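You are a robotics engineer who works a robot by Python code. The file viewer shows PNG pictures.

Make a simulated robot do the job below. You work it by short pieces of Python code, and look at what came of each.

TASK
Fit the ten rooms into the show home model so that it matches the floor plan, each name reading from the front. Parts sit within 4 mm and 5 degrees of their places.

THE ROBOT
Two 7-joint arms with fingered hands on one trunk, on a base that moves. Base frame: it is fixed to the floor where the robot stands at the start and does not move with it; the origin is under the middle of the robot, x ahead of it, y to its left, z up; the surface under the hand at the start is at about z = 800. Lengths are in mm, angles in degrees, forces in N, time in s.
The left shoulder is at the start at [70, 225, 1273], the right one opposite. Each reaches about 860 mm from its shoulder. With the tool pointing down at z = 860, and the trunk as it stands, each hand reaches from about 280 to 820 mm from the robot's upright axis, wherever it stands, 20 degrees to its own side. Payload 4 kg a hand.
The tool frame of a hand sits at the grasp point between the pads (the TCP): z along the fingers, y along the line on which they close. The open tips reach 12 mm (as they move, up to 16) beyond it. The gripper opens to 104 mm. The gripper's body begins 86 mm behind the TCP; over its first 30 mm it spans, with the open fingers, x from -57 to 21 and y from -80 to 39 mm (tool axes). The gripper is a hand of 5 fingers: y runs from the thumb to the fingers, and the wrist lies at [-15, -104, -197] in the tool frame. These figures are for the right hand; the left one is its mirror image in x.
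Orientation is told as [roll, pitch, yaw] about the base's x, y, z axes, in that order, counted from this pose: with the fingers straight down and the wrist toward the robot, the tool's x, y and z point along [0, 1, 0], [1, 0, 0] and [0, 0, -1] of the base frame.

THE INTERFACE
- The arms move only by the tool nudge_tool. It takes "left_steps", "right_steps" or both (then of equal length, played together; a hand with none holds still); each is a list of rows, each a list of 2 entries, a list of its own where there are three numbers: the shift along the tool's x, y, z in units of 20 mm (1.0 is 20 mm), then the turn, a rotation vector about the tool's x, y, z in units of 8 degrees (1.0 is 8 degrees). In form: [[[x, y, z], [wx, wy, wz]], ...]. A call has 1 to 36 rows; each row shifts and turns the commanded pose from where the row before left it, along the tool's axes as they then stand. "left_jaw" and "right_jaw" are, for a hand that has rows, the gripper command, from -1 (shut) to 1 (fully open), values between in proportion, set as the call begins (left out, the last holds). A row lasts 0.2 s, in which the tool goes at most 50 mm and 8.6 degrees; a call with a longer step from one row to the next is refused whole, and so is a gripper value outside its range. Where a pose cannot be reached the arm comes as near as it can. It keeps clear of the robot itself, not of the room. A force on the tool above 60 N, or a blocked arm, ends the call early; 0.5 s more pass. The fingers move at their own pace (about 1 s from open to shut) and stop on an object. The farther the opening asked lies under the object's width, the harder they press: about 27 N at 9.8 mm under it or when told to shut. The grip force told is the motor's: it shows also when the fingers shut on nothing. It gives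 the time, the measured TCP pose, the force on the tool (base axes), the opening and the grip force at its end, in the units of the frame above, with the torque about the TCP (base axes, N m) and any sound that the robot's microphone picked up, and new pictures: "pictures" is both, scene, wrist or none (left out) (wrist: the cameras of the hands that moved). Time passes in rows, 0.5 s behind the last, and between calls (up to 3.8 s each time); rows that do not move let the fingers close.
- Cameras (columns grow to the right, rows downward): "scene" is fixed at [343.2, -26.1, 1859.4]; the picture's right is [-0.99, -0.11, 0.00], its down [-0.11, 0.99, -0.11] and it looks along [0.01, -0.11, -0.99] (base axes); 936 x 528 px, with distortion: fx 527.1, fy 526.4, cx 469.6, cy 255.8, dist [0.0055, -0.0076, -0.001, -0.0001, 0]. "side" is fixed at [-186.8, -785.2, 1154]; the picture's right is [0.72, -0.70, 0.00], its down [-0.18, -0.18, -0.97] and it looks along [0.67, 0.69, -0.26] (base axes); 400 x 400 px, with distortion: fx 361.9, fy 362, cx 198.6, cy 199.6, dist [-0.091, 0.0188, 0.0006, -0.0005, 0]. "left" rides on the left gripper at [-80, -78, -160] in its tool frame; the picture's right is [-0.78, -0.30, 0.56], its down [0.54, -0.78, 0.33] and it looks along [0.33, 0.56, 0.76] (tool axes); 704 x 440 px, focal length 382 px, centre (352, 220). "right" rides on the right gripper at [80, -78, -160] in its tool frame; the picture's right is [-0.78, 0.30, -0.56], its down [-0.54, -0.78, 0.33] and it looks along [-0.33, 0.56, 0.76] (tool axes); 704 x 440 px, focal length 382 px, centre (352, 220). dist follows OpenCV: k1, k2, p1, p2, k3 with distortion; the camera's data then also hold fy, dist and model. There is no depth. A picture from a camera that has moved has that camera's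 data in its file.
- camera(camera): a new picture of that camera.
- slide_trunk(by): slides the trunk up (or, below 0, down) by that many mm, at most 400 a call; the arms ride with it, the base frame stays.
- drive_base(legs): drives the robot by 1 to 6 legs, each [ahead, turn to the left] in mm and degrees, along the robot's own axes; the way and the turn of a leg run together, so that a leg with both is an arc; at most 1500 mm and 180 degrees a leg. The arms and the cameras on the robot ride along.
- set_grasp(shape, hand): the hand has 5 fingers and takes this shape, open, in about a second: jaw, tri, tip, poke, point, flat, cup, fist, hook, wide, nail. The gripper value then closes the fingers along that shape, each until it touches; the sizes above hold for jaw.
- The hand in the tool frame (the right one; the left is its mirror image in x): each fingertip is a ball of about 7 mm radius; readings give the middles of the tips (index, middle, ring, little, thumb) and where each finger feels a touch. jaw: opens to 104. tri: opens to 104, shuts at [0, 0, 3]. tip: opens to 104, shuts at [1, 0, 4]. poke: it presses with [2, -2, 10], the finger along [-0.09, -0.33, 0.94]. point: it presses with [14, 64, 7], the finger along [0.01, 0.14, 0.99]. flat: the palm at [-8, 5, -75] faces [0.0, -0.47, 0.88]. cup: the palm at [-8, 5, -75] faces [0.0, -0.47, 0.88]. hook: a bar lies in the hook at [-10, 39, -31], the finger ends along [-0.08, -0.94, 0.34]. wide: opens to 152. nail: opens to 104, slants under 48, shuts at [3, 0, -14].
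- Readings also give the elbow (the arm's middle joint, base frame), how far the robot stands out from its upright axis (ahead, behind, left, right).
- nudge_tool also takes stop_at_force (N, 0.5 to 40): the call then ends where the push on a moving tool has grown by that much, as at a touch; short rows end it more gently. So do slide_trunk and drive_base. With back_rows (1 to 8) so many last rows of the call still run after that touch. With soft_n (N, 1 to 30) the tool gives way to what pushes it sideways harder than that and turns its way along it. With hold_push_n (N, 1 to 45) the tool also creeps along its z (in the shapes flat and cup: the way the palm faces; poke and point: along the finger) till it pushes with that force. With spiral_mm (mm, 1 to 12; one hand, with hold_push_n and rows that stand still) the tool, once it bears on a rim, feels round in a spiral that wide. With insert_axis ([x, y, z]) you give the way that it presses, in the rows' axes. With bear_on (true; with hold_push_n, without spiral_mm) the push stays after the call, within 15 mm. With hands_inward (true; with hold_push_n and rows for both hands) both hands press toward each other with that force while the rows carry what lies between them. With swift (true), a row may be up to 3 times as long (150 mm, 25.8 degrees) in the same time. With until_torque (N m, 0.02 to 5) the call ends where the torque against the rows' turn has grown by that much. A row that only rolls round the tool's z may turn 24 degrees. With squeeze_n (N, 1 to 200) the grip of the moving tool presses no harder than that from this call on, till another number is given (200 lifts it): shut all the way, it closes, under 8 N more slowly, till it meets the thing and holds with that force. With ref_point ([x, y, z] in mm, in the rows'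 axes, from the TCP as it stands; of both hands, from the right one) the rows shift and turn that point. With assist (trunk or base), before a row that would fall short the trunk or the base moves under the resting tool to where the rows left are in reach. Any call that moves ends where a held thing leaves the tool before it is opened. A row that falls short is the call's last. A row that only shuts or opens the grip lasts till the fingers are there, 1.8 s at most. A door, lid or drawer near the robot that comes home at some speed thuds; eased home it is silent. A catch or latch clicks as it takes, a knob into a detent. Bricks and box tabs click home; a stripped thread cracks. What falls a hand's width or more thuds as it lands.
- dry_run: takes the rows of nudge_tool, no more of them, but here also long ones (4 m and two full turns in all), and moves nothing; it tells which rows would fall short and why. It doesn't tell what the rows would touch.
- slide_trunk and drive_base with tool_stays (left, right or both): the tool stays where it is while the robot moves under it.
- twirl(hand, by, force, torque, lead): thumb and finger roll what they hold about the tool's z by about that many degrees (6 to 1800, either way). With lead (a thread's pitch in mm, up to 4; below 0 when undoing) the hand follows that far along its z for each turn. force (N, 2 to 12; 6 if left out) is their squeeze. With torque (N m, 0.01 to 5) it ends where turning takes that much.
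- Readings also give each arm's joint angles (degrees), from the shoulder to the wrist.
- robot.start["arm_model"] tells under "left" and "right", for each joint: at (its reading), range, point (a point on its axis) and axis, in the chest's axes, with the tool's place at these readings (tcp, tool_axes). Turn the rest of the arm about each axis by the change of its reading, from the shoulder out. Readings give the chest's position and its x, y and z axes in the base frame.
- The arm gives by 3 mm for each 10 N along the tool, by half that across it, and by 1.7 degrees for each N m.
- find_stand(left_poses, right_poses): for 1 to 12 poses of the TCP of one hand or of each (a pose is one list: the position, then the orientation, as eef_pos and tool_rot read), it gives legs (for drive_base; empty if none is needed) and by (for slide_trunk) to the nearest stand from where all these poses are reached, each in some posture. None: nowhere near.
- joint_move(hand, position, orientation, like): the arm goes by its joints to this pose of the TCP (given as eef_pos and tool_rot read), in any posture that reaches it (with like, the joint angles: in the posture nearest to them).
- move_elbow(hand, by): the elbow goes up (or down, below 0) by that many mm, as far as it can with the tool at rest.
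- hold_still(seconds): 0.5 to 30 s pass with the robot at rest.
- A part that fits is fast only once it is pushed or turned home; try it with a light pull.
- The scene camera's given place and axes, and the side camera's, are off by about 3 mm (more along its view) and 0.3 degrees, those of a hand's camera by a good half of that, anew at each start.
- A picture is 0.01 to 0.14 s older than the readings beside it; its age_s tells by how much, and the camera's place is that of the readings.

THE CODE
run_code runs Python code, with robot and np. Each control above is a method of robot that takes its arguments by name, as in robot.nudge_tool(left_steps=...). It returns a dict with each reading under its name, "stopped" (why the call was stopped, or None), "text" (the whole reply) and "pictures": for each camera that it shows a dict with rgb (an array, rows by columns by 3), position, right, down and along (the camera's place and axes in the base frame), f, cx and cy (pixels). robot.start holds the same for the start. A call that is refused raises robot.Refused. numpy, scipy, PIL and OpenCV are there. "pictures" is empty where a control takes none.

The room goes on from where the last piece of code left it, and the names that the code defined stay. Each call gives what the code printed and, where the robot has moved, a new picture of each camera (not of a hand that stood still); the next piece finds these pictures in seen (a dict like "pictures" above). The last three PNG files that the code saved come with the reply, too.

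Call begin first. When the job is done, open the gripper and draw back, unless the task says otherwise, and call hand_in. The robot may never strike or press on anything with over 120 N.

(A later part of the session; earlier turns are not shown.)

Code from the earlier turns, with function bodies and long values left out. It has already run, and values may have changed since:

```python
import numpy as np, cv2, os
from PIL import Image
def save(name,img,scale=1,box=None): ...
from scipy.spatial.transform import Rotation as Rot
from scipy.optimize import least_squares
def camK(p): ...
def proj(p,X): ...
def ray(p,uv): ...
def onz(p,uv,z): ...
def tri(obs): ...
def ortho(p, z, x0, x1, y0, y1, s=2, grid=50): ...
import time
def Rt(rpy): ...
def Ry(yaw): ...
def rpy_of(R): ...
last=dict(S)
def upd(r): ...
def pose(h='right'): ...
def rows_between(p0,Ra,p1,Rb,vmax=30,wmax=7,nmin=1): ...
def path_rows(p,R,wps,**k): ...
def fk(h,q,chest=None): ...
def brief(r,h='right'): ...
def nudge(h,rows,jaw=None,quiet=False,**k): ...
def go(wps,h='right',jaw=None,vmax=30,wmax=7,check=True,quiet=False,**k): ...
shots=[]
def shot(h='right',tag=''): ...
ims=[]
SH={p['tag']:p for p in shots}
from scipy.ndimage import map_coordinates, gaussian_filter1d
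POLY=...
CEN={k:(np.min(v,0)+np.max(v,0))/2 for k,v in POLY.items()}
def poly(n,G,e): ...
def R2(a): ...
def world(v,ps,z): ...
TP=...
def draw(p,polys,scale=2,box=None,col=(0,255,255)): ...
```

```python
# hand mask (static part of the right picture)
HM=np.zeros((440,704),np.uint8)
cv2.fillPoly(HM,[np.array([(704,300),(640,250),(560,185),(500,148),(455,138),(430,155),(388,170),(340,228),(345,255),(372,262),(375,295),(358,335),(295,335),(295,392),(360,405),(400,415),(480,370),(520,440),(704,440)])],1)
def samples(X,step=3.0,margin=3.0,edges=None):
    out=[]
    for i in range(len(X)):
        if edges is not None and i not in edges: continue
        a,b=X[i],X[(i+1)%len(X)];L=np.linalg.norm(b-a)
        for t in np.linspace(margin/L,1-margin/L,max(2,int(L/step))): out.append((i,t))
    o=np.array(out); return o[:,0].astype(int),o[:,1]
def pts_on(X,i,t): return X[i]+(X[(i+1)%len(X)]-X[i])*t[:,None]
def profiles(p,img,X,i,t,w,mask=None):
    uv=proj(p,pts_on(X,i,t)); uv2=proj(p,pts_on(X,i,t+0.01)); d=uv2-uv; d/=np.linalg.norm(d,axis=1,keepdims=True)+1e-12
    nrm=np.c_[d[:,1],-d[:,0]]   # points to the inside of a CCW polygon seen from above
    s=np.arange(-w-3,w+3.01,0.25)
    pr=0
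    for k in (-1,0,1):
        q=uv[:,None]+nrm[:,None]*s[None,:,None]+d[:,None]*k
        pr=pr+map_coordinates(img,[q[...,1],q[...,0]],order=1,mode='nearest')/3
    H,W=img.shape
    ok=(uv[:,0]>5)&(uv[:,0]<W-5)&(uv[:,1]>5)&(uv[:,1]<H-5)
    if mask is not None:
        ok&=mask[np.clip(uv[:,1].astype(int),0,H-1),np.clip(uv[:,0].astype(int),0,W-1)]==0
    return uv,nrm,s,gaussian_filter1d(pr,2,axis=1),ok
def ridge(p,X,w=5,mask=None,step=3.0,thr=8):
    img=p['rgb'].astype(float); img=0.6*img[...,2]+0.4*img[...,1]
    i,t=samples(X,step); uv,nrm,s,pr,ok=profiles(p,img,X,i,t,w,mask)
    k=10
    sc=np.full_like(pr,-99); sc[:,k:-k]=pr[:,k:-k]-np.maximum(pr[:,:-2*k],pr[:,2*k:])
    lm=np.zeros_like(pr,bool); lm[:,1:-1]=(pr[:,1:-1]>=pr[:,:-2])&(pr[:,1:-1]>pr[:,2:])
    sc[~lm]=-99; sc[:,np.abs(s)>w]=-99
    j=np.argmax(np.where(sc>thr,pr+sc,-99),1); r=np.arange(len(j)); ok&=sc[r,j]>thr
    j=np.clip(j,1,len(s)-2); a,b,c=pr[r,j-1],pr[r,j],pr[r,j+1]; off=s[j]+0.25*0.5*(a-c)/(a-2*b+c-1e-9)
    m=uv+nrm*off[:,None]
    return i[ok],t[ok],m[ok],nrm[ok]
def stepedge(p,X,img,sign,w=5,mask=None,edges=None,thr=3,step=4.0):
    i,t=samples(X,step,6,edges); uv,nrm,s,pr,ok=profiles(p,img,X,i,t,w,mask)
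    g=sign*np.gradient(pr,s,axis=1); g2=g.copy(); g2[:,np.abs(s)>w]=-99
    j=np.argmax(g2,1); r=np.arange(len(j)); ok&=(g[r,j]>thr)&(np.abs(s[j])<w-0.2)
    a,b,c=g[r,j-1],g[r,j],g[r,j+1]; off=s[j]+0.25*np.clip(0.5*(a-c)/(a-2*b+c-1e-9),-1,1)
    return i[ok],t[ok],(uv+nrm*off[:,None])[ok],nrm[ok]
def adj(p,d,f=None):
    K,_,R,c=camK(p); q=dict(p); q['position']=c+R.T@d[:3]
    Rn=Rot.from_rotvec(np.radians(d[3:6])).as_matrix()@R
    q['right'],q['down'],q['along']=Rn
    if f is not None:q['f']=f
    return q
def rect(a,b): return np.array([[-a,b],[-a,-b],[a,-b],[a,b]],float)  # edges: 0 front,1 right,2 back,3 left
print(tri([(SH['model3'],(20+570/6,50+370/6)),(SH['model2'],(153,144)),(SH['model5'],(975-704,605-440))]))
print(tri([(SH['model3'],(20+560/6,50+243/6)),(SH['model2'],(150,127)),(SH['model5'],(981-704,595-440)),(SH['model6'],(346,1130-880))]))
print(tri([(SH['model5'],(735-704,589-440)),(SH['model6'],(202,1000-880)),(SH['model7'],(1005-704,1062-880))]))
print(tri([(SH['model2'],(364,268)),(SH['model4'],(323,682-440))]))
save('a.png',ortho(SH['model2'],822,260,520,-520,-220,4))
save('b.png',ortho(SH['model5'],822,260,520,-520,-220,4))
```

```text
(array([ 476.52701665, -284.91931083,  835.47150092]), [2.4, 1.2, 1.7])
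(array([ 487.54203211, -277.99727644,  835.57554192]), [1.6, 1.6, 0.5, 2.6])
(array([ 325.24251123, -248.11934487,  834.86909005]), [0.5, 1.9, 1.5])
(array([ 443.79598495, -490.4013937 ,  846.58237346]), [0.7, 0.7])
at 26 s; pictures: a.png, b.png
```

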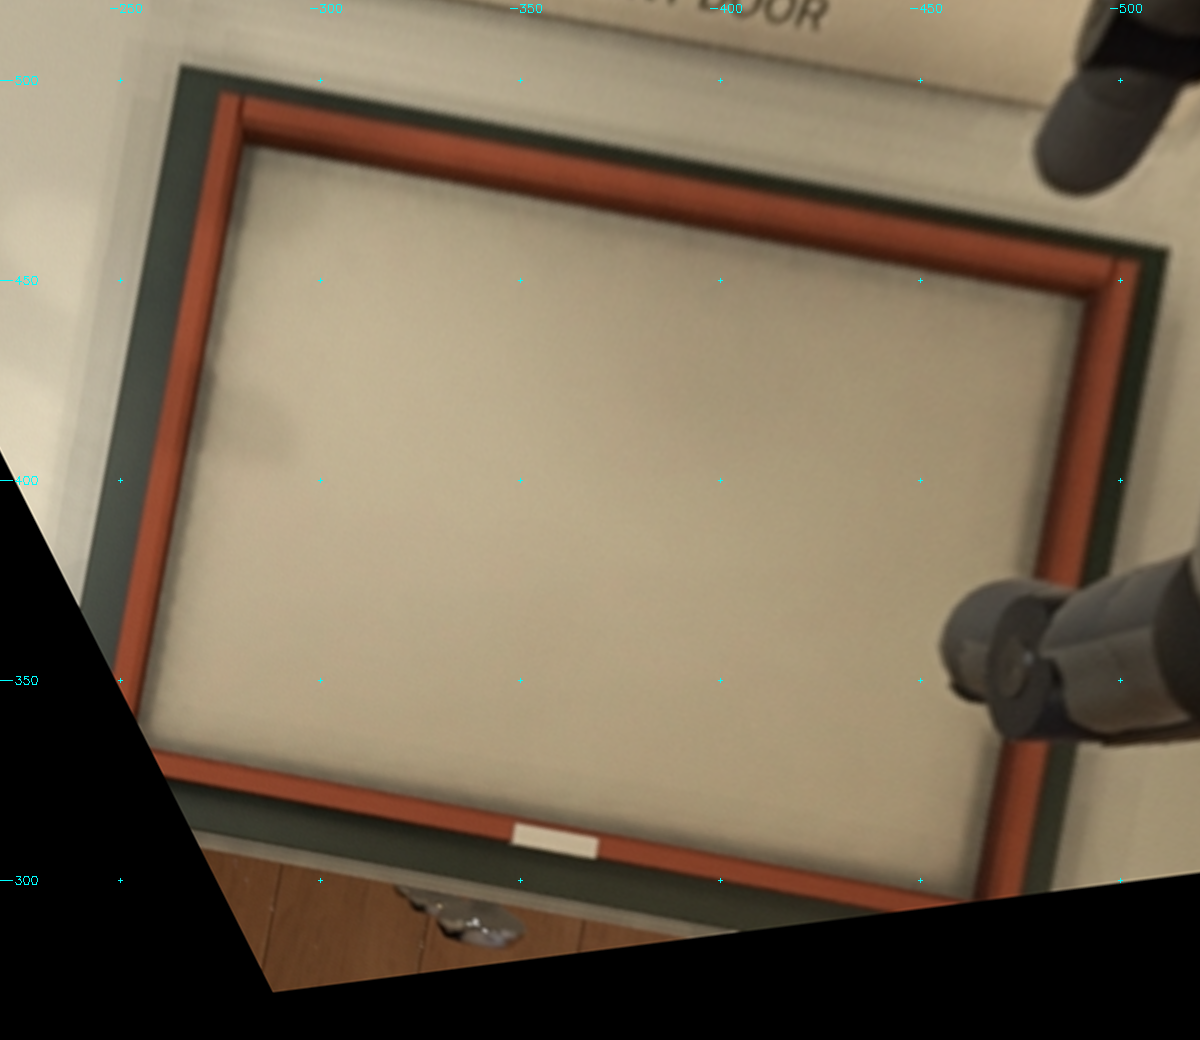

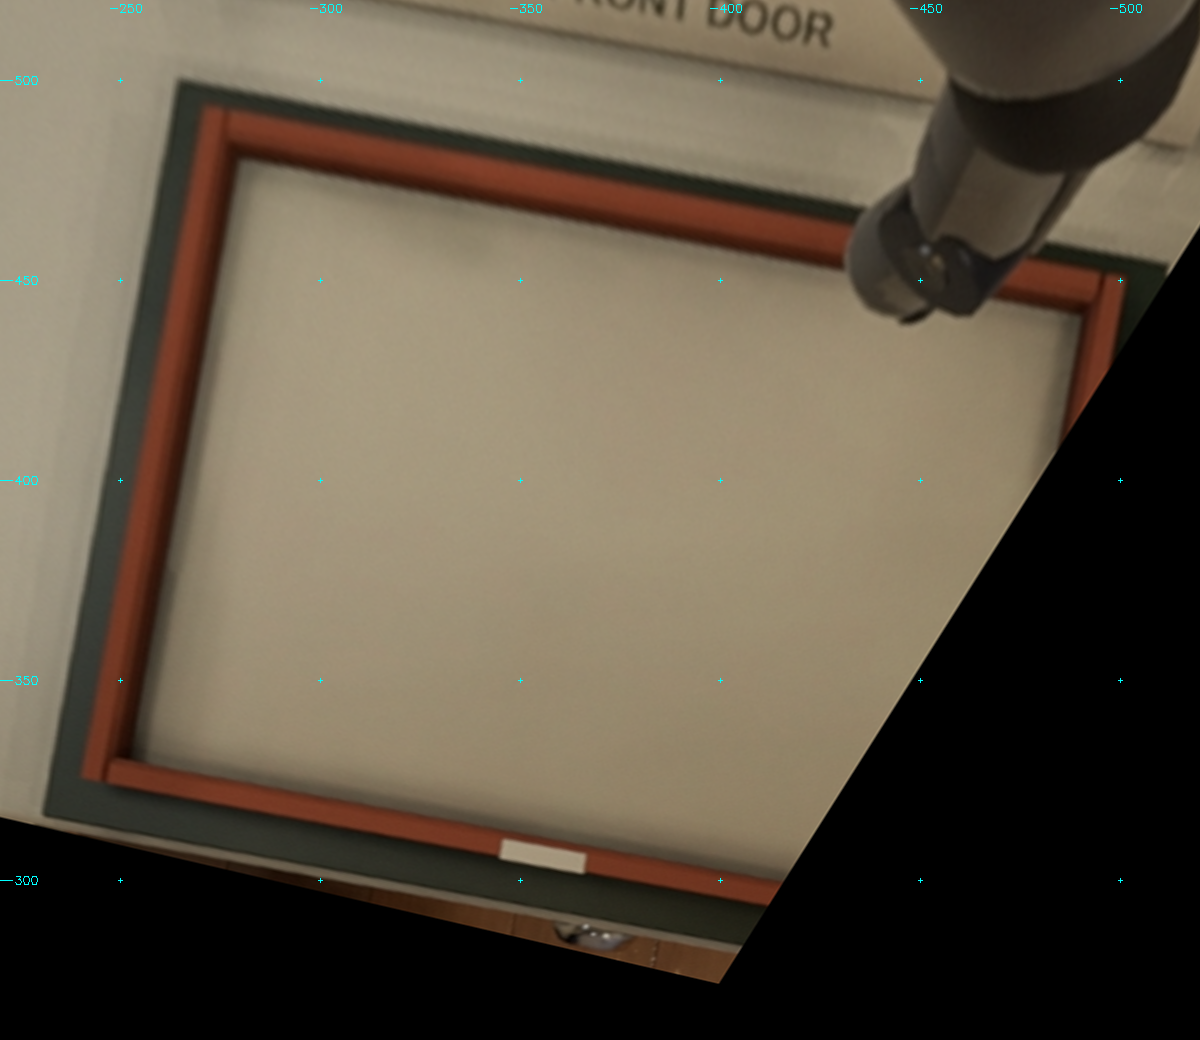

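```python
names=list(POLY)
GL=dict(G=30.,e=0.8,zt=812.,fx=387.5,fy=-372.5,fa=-10.,a=76.5,b=107.,z0=823.,t=7.,z1=833.,pt=19.,zp=823.,f=381.5)
MC=np.zeros(6)
views=[p for p in shots]
DS={id(p):np.zeros(6) for p in views}
def frame_polys(g):
    ps=[g['fx'],g['fy'],g['fa']]
    return {'in':world(rect(g['a'],g['b']),ps,g['z0']),'out':world(rect(g['a']+g['t'],g['b']+g['t']),ps,g['z1']),'pl':world(rect(g['a']+g['pt'],g['b']+g['pt']),ps,g['zp'])}
def inside_edges(X,c,m=3):
    o=[]
    for i in range(len(X)):
        d=X[(i+1)%len(X)]-X[i]; n=np.array([-d[1],d[0]])/np.linalg.norm(d)
        if n@(c[:2]-X[i,:2])>m:o.append(i)
    return o
def frame_obs(q,g,w,kinds=('in','out','pl'),mask=HM):
    F=frame_polys(g); im=q['rgb'].astype(float); o=[]
    for kind,img,sg in (('in',im[...,1],1),('out',im[...,0]-im[...,1],1),('pl',im[...,1],-1)):
        if kind not in kinds: continue
        e=inside_edges(F[kind],q['position'])
        if kind=='pl': e=[k for k in e if k!=0]
        if e: o.append((kind,)+stepedge(q,F[kind],img,sg,w,mask,e))
    return o
keys=list(GL)
def pack(): return np.r_[[GL[k] for k in keys],MC,np.ravel([TP[n] for n in names]),np.ravel([DS[id(p)] for p in views])]
def unpack(x):
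    g=dict(zip(keys,x)); k=len(keys); mc=x[k:k+6]; tp=dict(zip(names,x[k+6:k+36].reshape(10,3))); ds=x[k+36:].reshape(-1,6); return g,mc,tp,ds
def collect(w):
    OB=[]
    for p in views:
        q=adj(p,MC+DS[id(p)],GL['f']); o=[]
        if p['tag'].startswith('mat') or p['tag'] in('model5',):
            for n in names:
                X=world(poly(n,GL['G'],GL['e']),TP[n],GL['zt'])
                r=ridge(q,X,w,HM)
                if len(r[0])>4:o.append((n,)+r)
        if p['tag'].startswith('model'): o+=[x for x in frame_obs(q,GL,w) if len(x[1])]
        OB.append(o)
    return OB
def resid(x,OB,sp=(0.3,0.05),split=False):
    g,mc,tp,ds=unpack(x); F=frame_polys(g); W={n:world(poly(n,g['G'],g['e']),tp[n],g['zt']) for n in names}; W.update(F); out=[]
    for p,o,d in zip(views,OB,ds):
        q=adj(p,mc+d,g['f'])
        X=np.vstack([pts_on(W[n],i,t) for n,i,t,m,nr in o]); m=np.vstack([a[3] for a in o]); nr=np.vstack([a[4] for a in o])
        out.append(((proj(q,X)-m)*nr).sum(1))
    if split: return out
    pri=np.r_[(ds/np.r_[[sp[0]]*3,[sp[1]]*3]).ravel()*0.6,mc/np.r_[[2]*3,[0.25]*3]*0.6,(g['f']-381.5)/1*0.6]
    return np.r_[np.concatenate(out),pri]
def loss_for(npri):
    def loss(z):
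        rho=np.array([np.log1p(z),1/(1+z),-1/(1+z)**2]); rho[0,-npri:]=z[-npri:];rho[1,-npri:]=1;rho[2,-npri:]=0; return rho
    return loss
t0=time.time()
for w,fs in ((8,2),(5,1),(3,0.5)):
    OB=collect(w)
    s=least_squares(resid,pack(),args=(OB,),loss=loss_for(6*len(views)+7),f_scale=fs,max_nfev=15)
    GL,MC,tp,ds=unpack(s.x); TP={n:list(tp[n]) for n in names}; DS={id(p):d for p,d in zip(views,ds)}
    print(w,time.time()-t0,{k:round(v,2) for k,v in GL.items()},MC.round(2))
for p,r,d in zip(views,resid(s.x,OB,split=True),ds): print(p['tag'],len(r),np.median(np.abs(r)).round(2),d.round(2))
print({n:np.round(TP[n],1).tolist() for n in names})
def cam(p): return adj(p,MC+DS.get(id(p),0),GL['f'])
save('a.png',draw(cam(SH['mat4']),[world(poly(n,GL['G'],GL['e']),TP[n],GL['zt']) for n in TP]))
save('b.png',draw(cam(SH['model2']),list(frame_polys(GL).values())))
```

```text
8 14.354954719543457 {'G': np.float64(30.04), 'e': np.float64(1.14), 'zt': np.float64(815.94), 'fx': np.float64(386.59), 'fy': np.float64(-373.22), 'fa': np.float64(-10.52), 'a': np.float64(75.21), 'b': np.float64(105.53), 'z0': np.float64(826.85), 't': np.float64(6.2), 'z1': np.float64(836.4), 'pt': np.float64(18.98), 'zp': np.float64(824.34), 'f': np.float64(381.65)} [ 1.16 -0.07  0.04  0.24 -0.17  0.11]
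5 33.38566708564758 {'G': np.float64(30.03), 'e': np.float64(1.15), 'zt': np.float64(815.96), 'fx': np.float64(386.48), 'fy': np.float64(-373.08), 'fa': np.float64(-10.58), 'a': np.float64(75.21), 'b': np.float64(105.4), 'z0': np.float64(826.81), 't': np.float64(6.26), 'z1': np.float64(836.25), 'pt': np.float64(17.84), 'zp': np.float64(825.76), 'f': np.float64(381.66)} [ 1.41 -0.13  0.29  0.27 -0.11  0.07]
3 44.584102153778076 {'G': np.float64(30.01), 'e': np.float64(1.14), 'zt': np.float64(816.11), 'fx': np.float64(386.43), 'fy': np.float64(-373.0), 'fa': np.float64(-10.62), 'a': np.float64(75.25), 'b': np.float64(105.25), 'z0': np.float64(826.88), 't': np.float64(6.25), 'z1': np.float64(836.34), 'pt': np.float64(17.65), 'zp': np.float64(825.11), 'f': np.float64(381.54)} [ 1.56 -0.14  0.44  0.29 -0.09  0.05]
model1 347 0.1 [ 0.34  0.33 -0.33  0.02 -0.04  0.03]
model2 341 0.15 [-0.29  0.21 -0.25  0.03  0.07  0.01]
model3 246 0.06 [ 0.15  0.28 -0.51  0.06  0.   -0.  ]
model4 236 0.13 [ 0.19 -0.56  0.01 -0.09 -0.01  0.01]
model5 461 0.09 [ 0.18 -0.41  0.26 -0.07 -0.01 -0.02]
model6 326 0.08 [-0.43 -0.1   0.76 -0.03  0.02  0.  ]
model7 313 0.09 [-0.23  0.24 -0.05  0.07  0.07 -0.02]
mat1 575 0.17 [ 0.24 -0.15  0.16 -0.   -0.05  0.02]
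mat2 463 0.07 [ 0.38  0.66  0.38  0.04 -0.08  0.01]
mat3 260 0.12 [-0.39 -0.27  0.12 -0.05  0.05 -0.04]
mat4 478 0.08 [ 0.09 -0.41 -0.59 -0.04  0.   -0.02]
mat5 320 0.07 [ 0.14  0.55 -0.62  0.08 -0.02  0.04]
mat6 392 0.08 [-0.35 -0.36  0.68 -0.02 -0.02 -0.03]
{'UTILITY': [403.2, -75.5, 25.8], 'CLOAKS': [500.8, -139.1, 99.0], 'STUDY': [432.2, 23.2, 76.5], 'STAIRS': [459.5, 134.1, 173.8], 'PORCH': [605.5, 159.3, -84.4], 'STORE': [626.7, -43.7, -8.0], 'HALL': [616.7, 57.6, -47.9], 'KITCHEN': [523.2, 108.9, -3.2], 'DINING': [589.6, -144.2, 167.6], 'LOUNGE': [514.6, -42.2, 161.7]}
at 26 s; pictures: a.png, b.png
```

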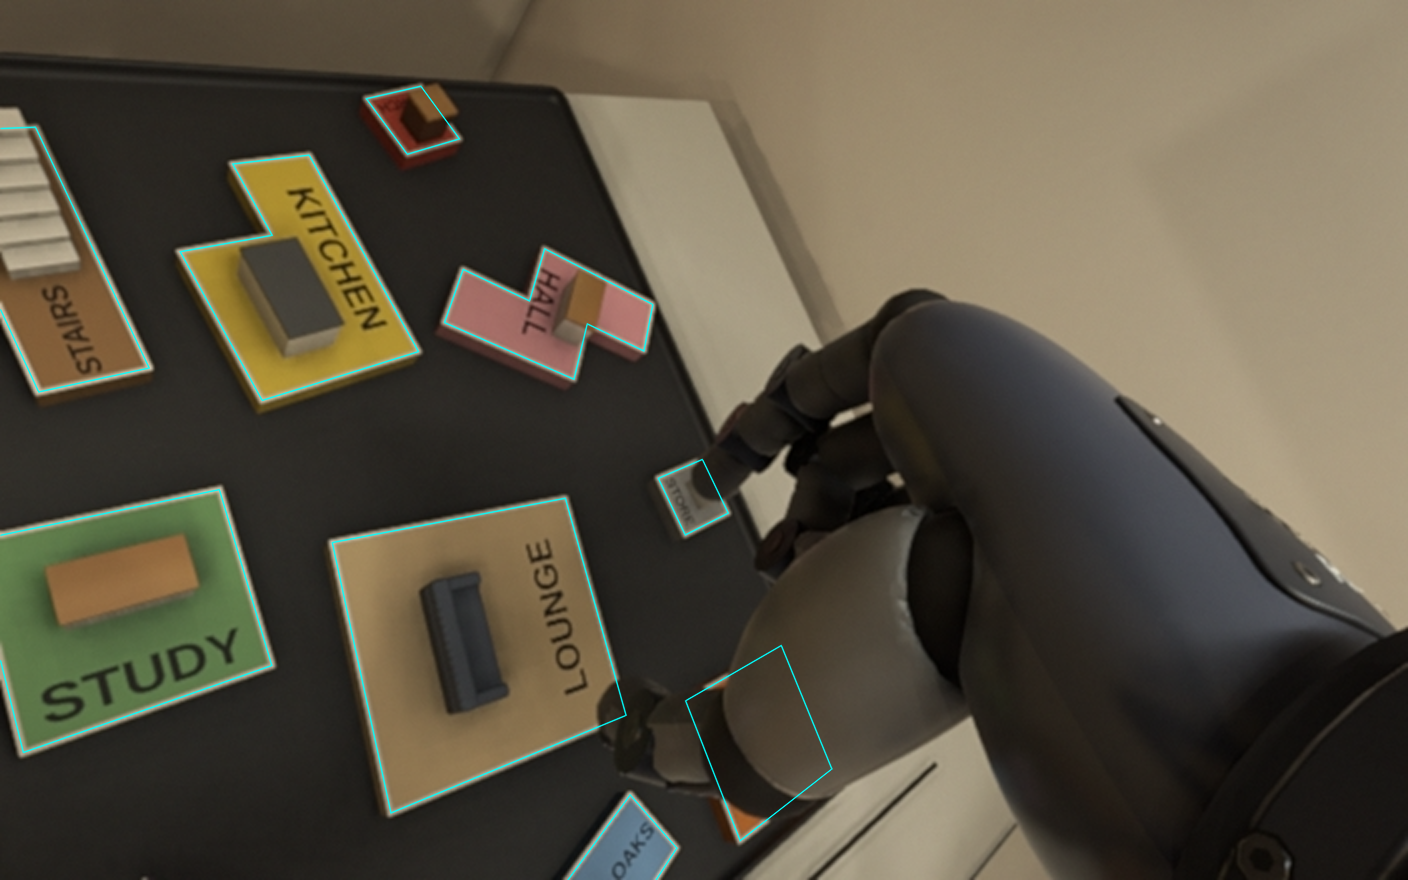

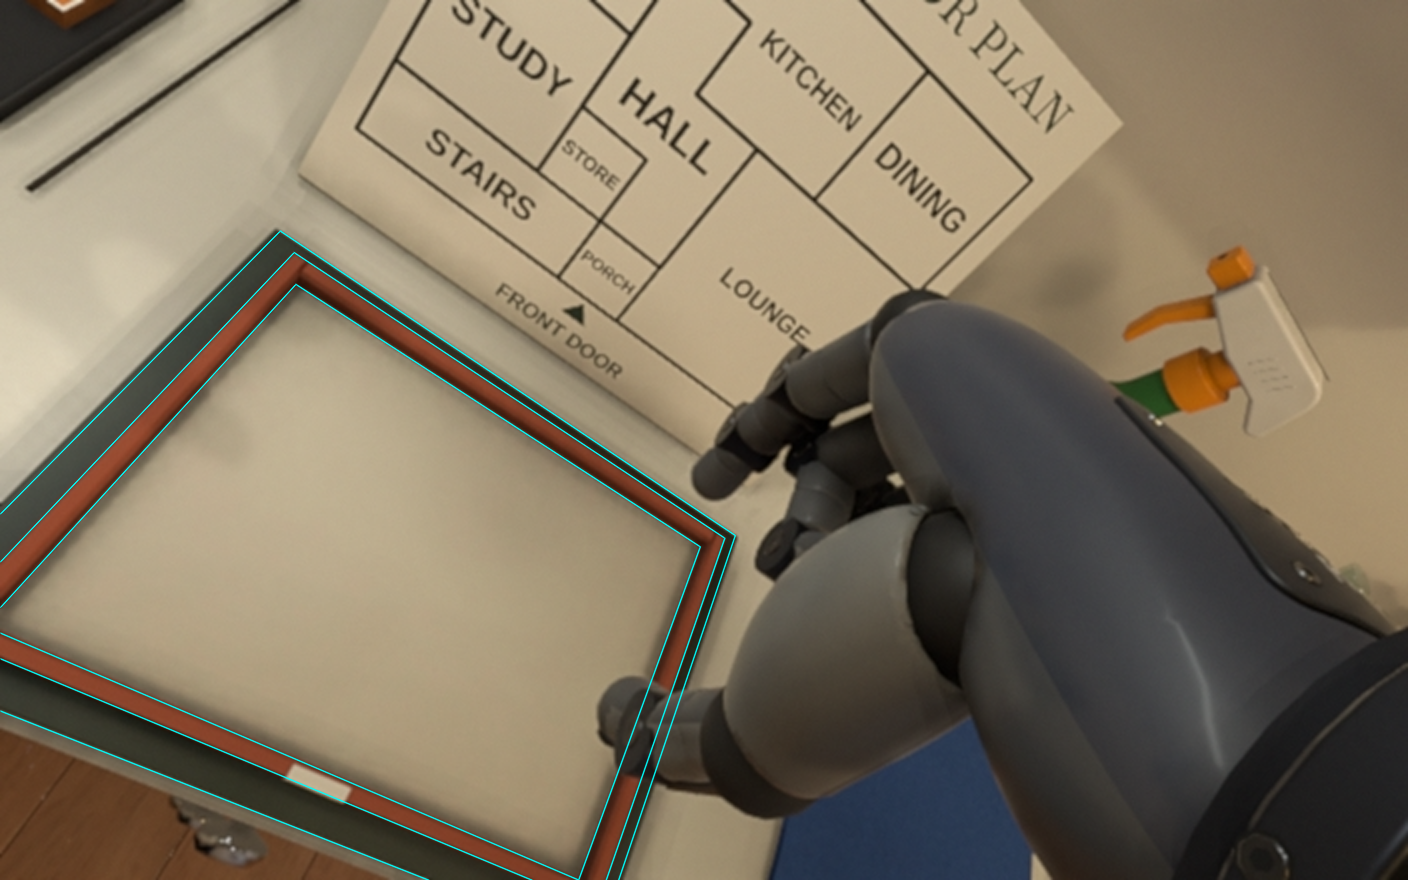

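```python
def local_view(q,ps,z,hx,hy,s=6,grid=10,cen=(0,0)):
    xs=cen[0]+hx-np.arange(int(2*hx*s))/s; ys=cen[1]+hy-np.arange(int(2*hy*s))/s
    X,Y=np.meshgrid(xs,ys,indexing='ij'); W=world(np.c_[X.ravel(),Y.ravel()],ps,z)
    uv=proj(q,W).astype(np.float32).reshape(X.shape+(2,))
    im=cv2.remap(q['rgb'],uv[...,0],uv[...,1],cv2.INTER_CUBIC)
    im=np.clip(255*(im/255.)**0.75,0,255).astype(np.uint8)
    if grid:
        for x in np.arange(np.ceil((cen[0]-hx)/grid)*grid,cen[0]+hx,grid):
            for y in np.arange(np.ceil((cen[1]-hy)/grid)*grid,cen[1]+hy,grid):
                cv2.drawMarker(im,(int(round((cen[1]+hy-y)*s)),int(round((cen[0]+hx-x)*s))),(255,0,0) if x==0 and y==0 else (0,255,255),cv2.MARKER_CROSS,5,1)
    return im
def camloc(q,ps): return np.r_[R2(-ps[2])@(q['position'][:2]-ps[:2]),q['position'][2]-GL['zt']]
def sheet(items,h):
    rows=[]
    for n,tags in items:
        row=[]
        for t in tags:
            q=cam(SH[t]); im=local_view(q,TP[n],GL['zt']+h,30,35,6)
            cv2.putText(im,n+' '+t+' '+str(camloc(q,np.array(TP[n])).round().astype(int)),(3,14),0,0.5,(255,255,255),1); row.append(im)
        rows.append(np.hstack(row))
    return np.vstack(rows)
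save('a.png',sheet([('UTILITY',['mat1','mat2','mat5']),('CLOAKS',['mat1','mat2','mat3']),('STUDY',['mat1','mat4','mat5']),('DINING',['model1','mat2','mat3'])],16))
save('b.png',sheet([('LOUNGE',['mat1','mat3','mat6']),('KITCHEN',['mat1','mat4','mat6']),('HALL',['mat2','mat4','mat6'])],16))
save('c.png',sheet([('STORE',['mat1','mat2','mat3']),('PORCH',['mat1','mat4','mat6']),('STAIRS',['mat4','mat5','mat6'])],16))
```

```text
at 26 s; pictures: a.png, b.png, c.png
```

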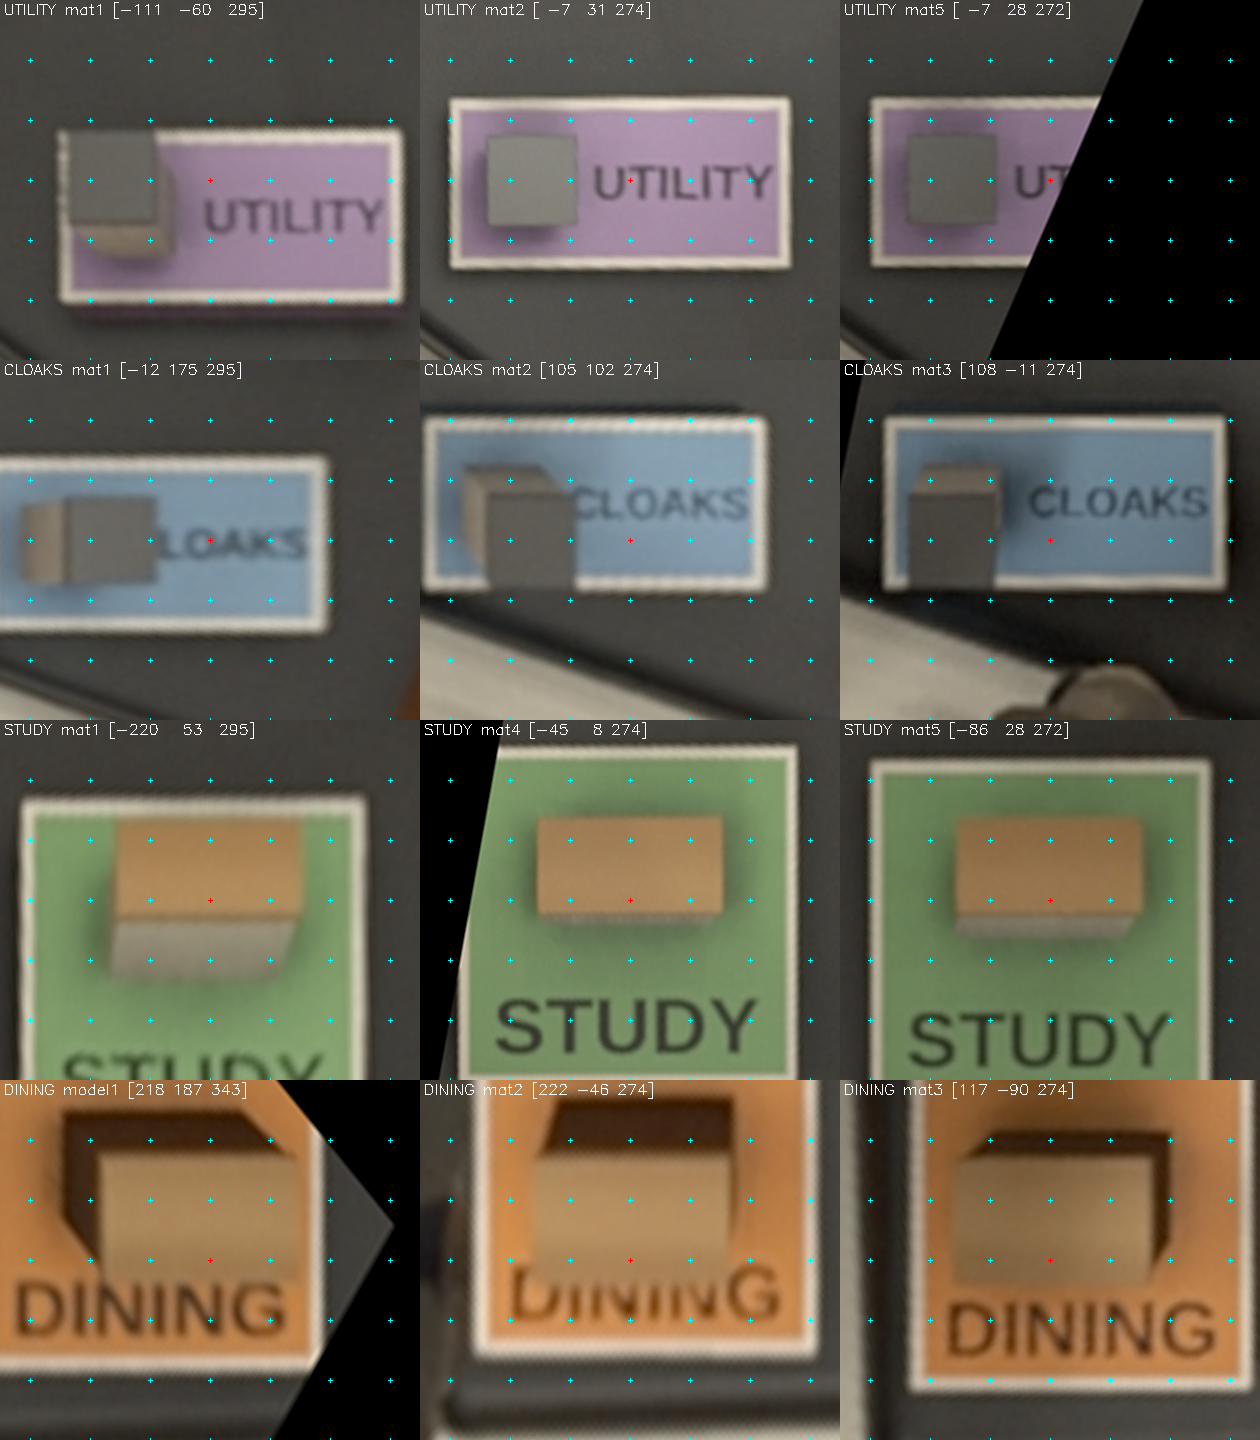

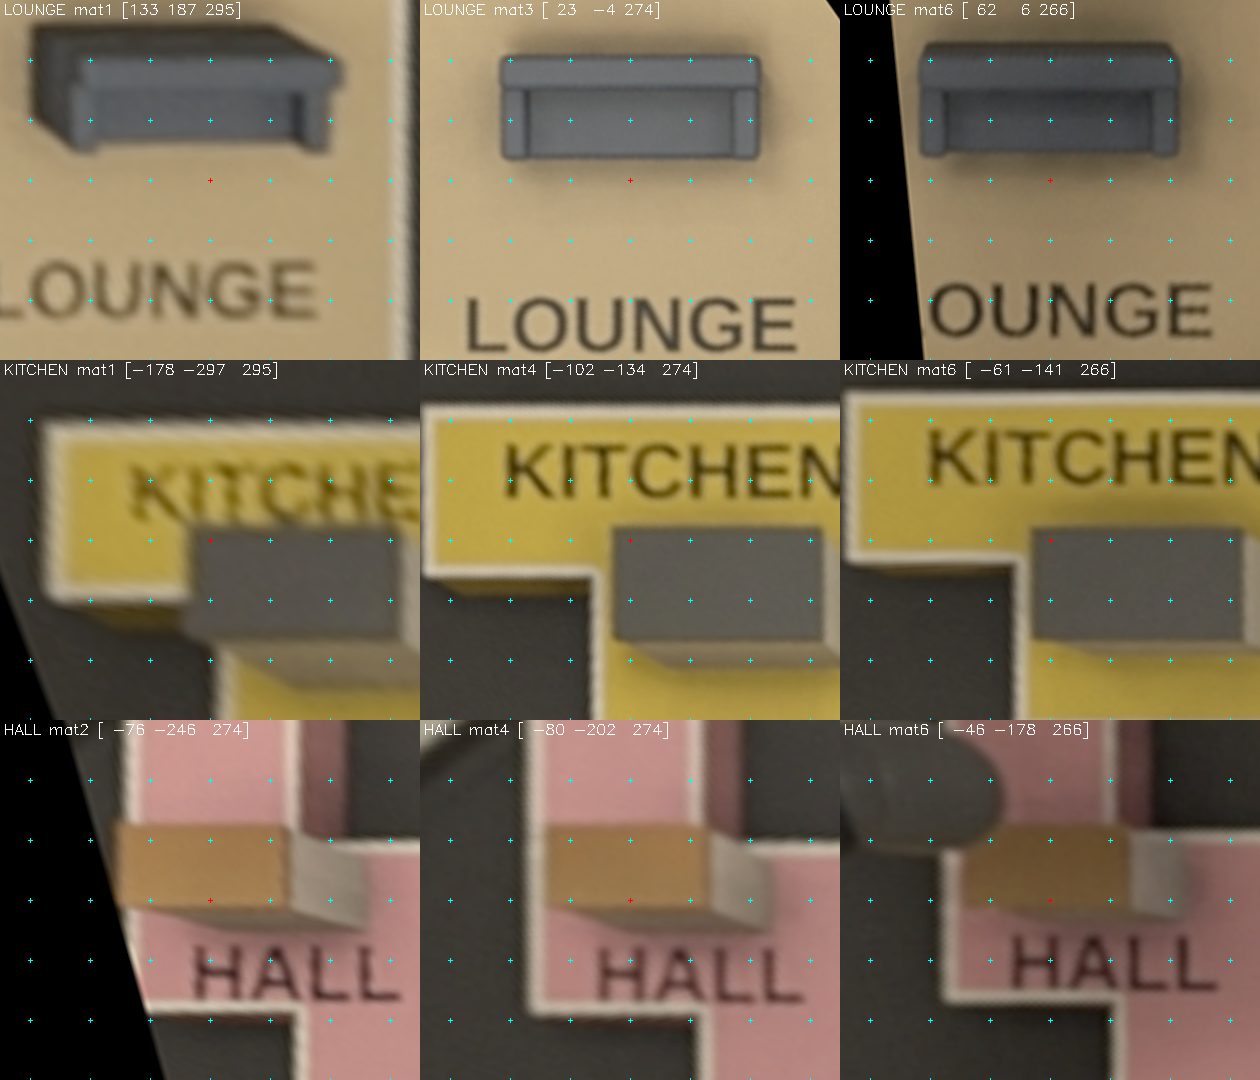

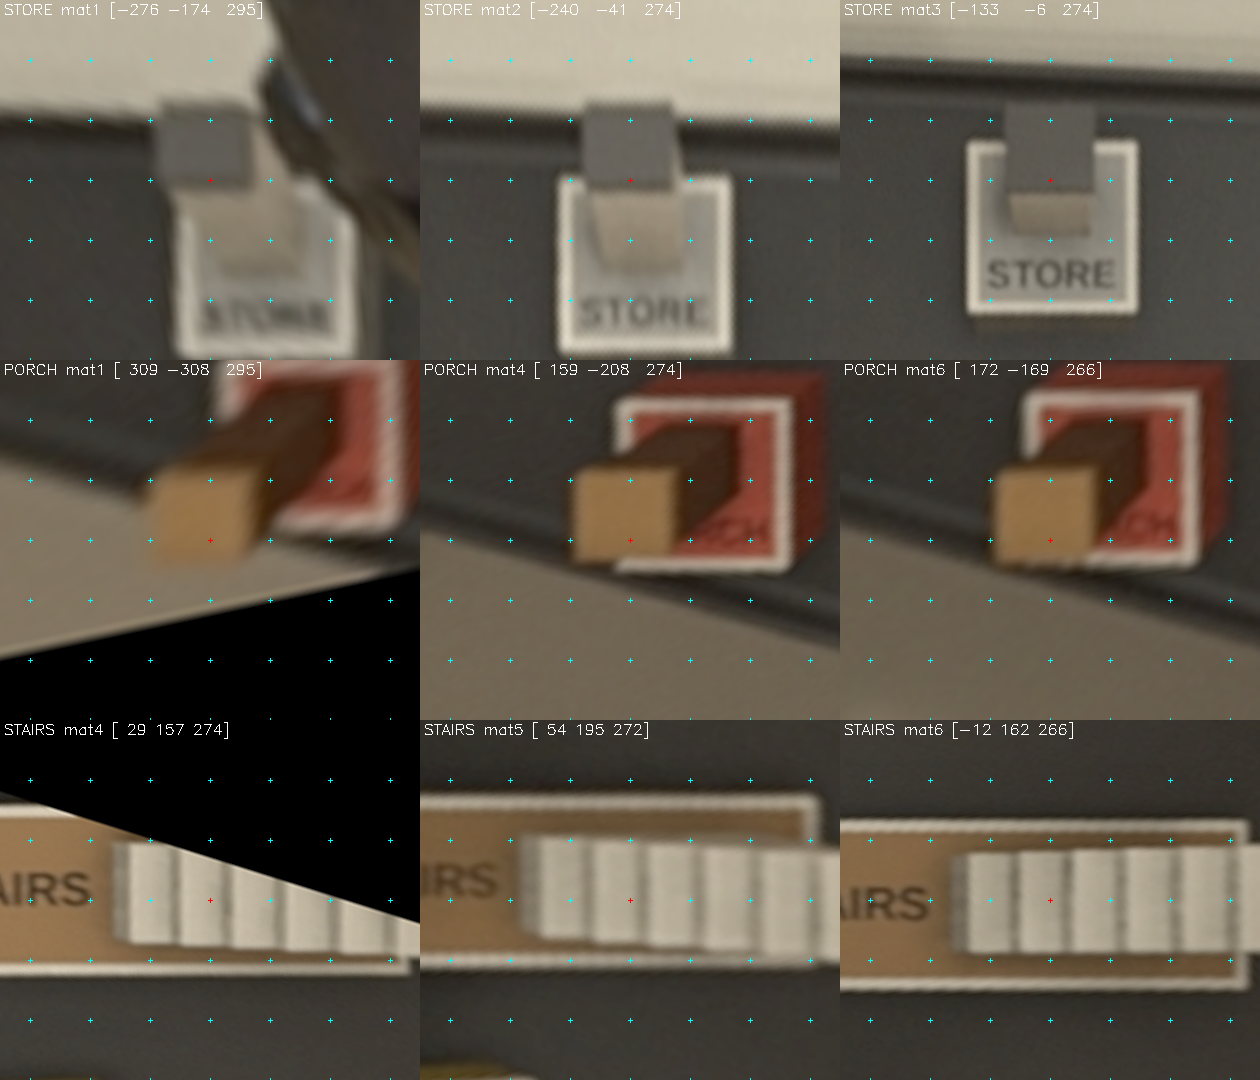

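```python
HD={'UTILITY':(0,16.3,15,15,16),'CLOAKS':(0,16.3,15,15,16),'STUDY':(6,0,16,31,16),'DINING':(7,0,21,33,17.5),'LOUNGE':(12.3,0,17.3,43,14),'KITCHEN':(-7.2,-14.7,19,35,16),'HALL':(5.5,0.3,14,28,17),'STORE':(5.5,0,15,15,16),'PORCH':(4.5,0,16,16,17.5),'STAIRS':(0,-24,17,30,18)}
cp=np.mean([p['tR'].T@(camK(p)[3]-p['tp']) for p in views],0); cR=Rot.from_matrix([camK(p)[2]@p['tR'] for p in views]).mean().as_matrix(); print(cp,cR)
CP=np.array([80,-78,-160.])+cR.T@MC[:3]; CR=Rot.from_rotvec(np.radians(MC[3:])).as_matrix()@cR
def tool_of(q):
    K,_,R,c=camK(q); Rw=R.T@CR; return c-Rw@CP,Rw
TOOLCAM=dict(position=CP,right=CR[0],down=CR[1],along=CR[2],f=GL['f'],cx=352.,cy=220.)
ZT={n:GL['zt'] for n in names}; WHERE={n:'mat' for n in names}
G=30.;E=GL['e']
def handle_xy(n,off=(0,0)): return world(np.array([[HD[n][0]+off[0],HD[n][1]+off[1]]]),TP[n],0)[0,:2]
def hand_mask(p):
    m=np.zeros((440,704),np.uint8)
    cv2.fillPoly(m,[np.array([(704,300),(640,250),(560,185),(500,148),(455,138),(430,155),(385,172),(375,262),(372,295),(352,335),(352,402),(400,415),(480,370),(520,440),(704,440)])],1)
    tips=np.array(p['tips']); uv=proj(TOOLCAM,tips)
    cv2.line(m,tuple(uv[0].astype(int)),(405,200),1,44); cv2.line(m,tuple(uv[4].astype(int)),(380,365),1,52)
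    return m
def box3(n,ps,zt):
    x,y,a,b,h=HD[n]; r=rect(a/2+0.8,b/2+0.8)+[x,y]
    if n=='STAIRS': r=rect(9.5,24.5)+[0,-18]; h=26
    if n=='LOUNGE': h=18
    return np.vstack([world(r,ps,zt),world(r,ps,zt+h)])
def fill(m,q,X,grow=3):
    uv=proj(q,X)
    if np.abs(uv).max()>3000: return
    hull=cv2.convexHull(uv.astype(np.int32)); cv2.fillConvexPoly(m,hull,1); cv2.polylines(m,[hull],True,1,grow)
def cauchy(npri):
    def loss(z):
        rho=np.array([np.log1p(z),1/(1+z),-1/(1+z)**2]); 
        if npri: rho[0,-npri:]=z[-npri:];rho[1,-npri:]=1;rho[2,-npri:]=0
        return rho
    return loss
def locate(p,free=(),skip=(),extra_mask=None,verbose=True,w0=5):
    """camera correction from everything that rests; poses of tiles in free are re-fitted"""
    d=np.zeros(6); fp={n:np.array(TP[n],float) for n in free}
    for w,fs in ((w0,1.5),(3,0.6),(2.5,0.4)):
        q=adj(p,MC+d,GL['f']); m=hand_mask(p)
        if extra_mask is not None: m|=extra_mask
        use=[n for n in names if n not in skip and WHERE[n]!='held']
        for n in use: fill(m,q,box3(n,fp.get(n,TP[n]),ZT[n]))
        ob=[]
        for n in use:
            r=tile_obs(q,n,fp.get(n,TP[n]),w,m)
            if len(r[0])>4: ob.append((n,)+r)
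        F=frame_polys(GL); ob+=[o for o in frame_obs_m(q,w,m) if len(o[1])>2]
        def res(x):
            qq=adj(p,MC+x[:6],GL['f']); o=[]
            for n,i,t,mm,nr in ob:
                if n in F: X=F[n]
                else: X=world(poly(n,G,E),x[6+3*free.index(n):9+3*free.index(n)] if n in free else TP[n],ZT[n])
                o.append(((proj(qq,pts_on(X,i,t))-mm)*nr).sum(1))
            pri=np.r_[x[:6]/np.r_[[0.5]*3,[0.07]*3]*0.6,(x[6:]-np.ravel([TP[n] for n in free]))*0.02]
            return np.concatenate(o+[pri])
        x0=np.r_[d,np.ravel([fp[n] for n in free])]
        s=least_squares(res,x0,loss=cauchy(len(x0)),f_scale=fs)
        d=s.x[:6]; fp={n:s.x[6+3*k:9+3*k] for k,n in enumerate(free)}
    DS[id(p)]=d; r=res(s.x); k=0; info={}
    for o in ob: info[o[0]]=(len(o[1]),round(float(np.median(np.abs(r[k:k+len(o[1])]))),2)); k+=len(o[1])
    if verbose: print('  loc d',d.round(2),info,{n:(v.round(2).tolist(),(v-TP[n]).round(2).tolist()) for n,v in fp.items()})
    return adj(p,MC+d,GL['f']),fp
def tile_obs(q,n,ps,w,m): return ridge(q,world(poly(n,G,E),ps,ZT[n]),w,m,2.0)
def frame_obs_m(q,w,m): return frame_obs(q,GL,w,('in','out'),m)
def jaw_for(width): return float(np.clip(width/52.-1,-1,1))
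def show(p,name='a.png',scale=3,box=(150,130,500,440),extra=()):
    q=cam(p); im=draw(q,[world(poly(n,G,E),TP[n],ZT[n]) for n in names if WHERE[n]!='held']+list(extra),scale)
    for u in proj(TOOLCAM,np.array(p['tips'])[[0,4]]): cv2.circle(im,tuple(((u+.5)*scale).astype(int)),3,(255,0,0),-1)
    Image.fromarray(im[box[1]*scale:box[3]*scale,box[0]*scale:box[2]*scale]).save(name)
n='LOUNGE'; h=handle_xy(n); print(h)
go([([h[0],h[1],900],100),([h[0],h[1],870],TP[n][2])],jaw=jaw_for(36))
p=shot(tag='L1'); q,fp=locate(p,free=[n]); tp_,R_=tool_of(q); print(tp_,rpy_of(R_),p['tips'],last['right_joint angles']); show(p)
```

```text
[  79.86748559  -77.59526774 -160.07571929] [[-0.77604656  0.29653396 -0.55661418]
 [-0.53523222 -0.77648281  0.33256717]
 [-0.33358388  0.55600545  0.76130134]]
[502.9292707  -38.29591236]
t 29.7 pos [500.7, -37.6, 871.3] rot [-0.1, 0.1, 161.5] F [-0.8, -0.9, 0.9] w 33.1 gf 0.1 elb [368.6, -244.8, 1132.2] stop None
    ["right joints allow a turn about the tool's z of: [210.0, -60.0]"]
  loc d [ 0.19  0.24  1.39 -0.04  0.08 -0.07] {'UTILITY': (64, 0.16), 'CLOAKS': (71, 0.11), 'STUDY': (39, 0.05), 'HALL': (6, 0.04), 'KITCHEN': (39, 0.07), 'DINING': (24, 0.2), 'LOUNGE': (155, 0.13)} {'LOUNGE': ([514.83, -42.28, 161.77], [0.23, -0.12, 0.07])}
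[501.364054   -37.66323276 870.74085212] [ 1.34702400e-01 -1.13495592e-01  1.61645621e+02] [[-0.3, 25.5, 3.6], [-9.1, -3.7, -47.1], [-25.3, -6.8, -54.5], [-37.3, -7.8, -61.4], [-0.1, -26.2, 3.5]] [64.0, 7.1, -78.3, 49.5, 97.0, -98.3, -120.1]
at 30 s; pictures: scene, right, side, a.png
```

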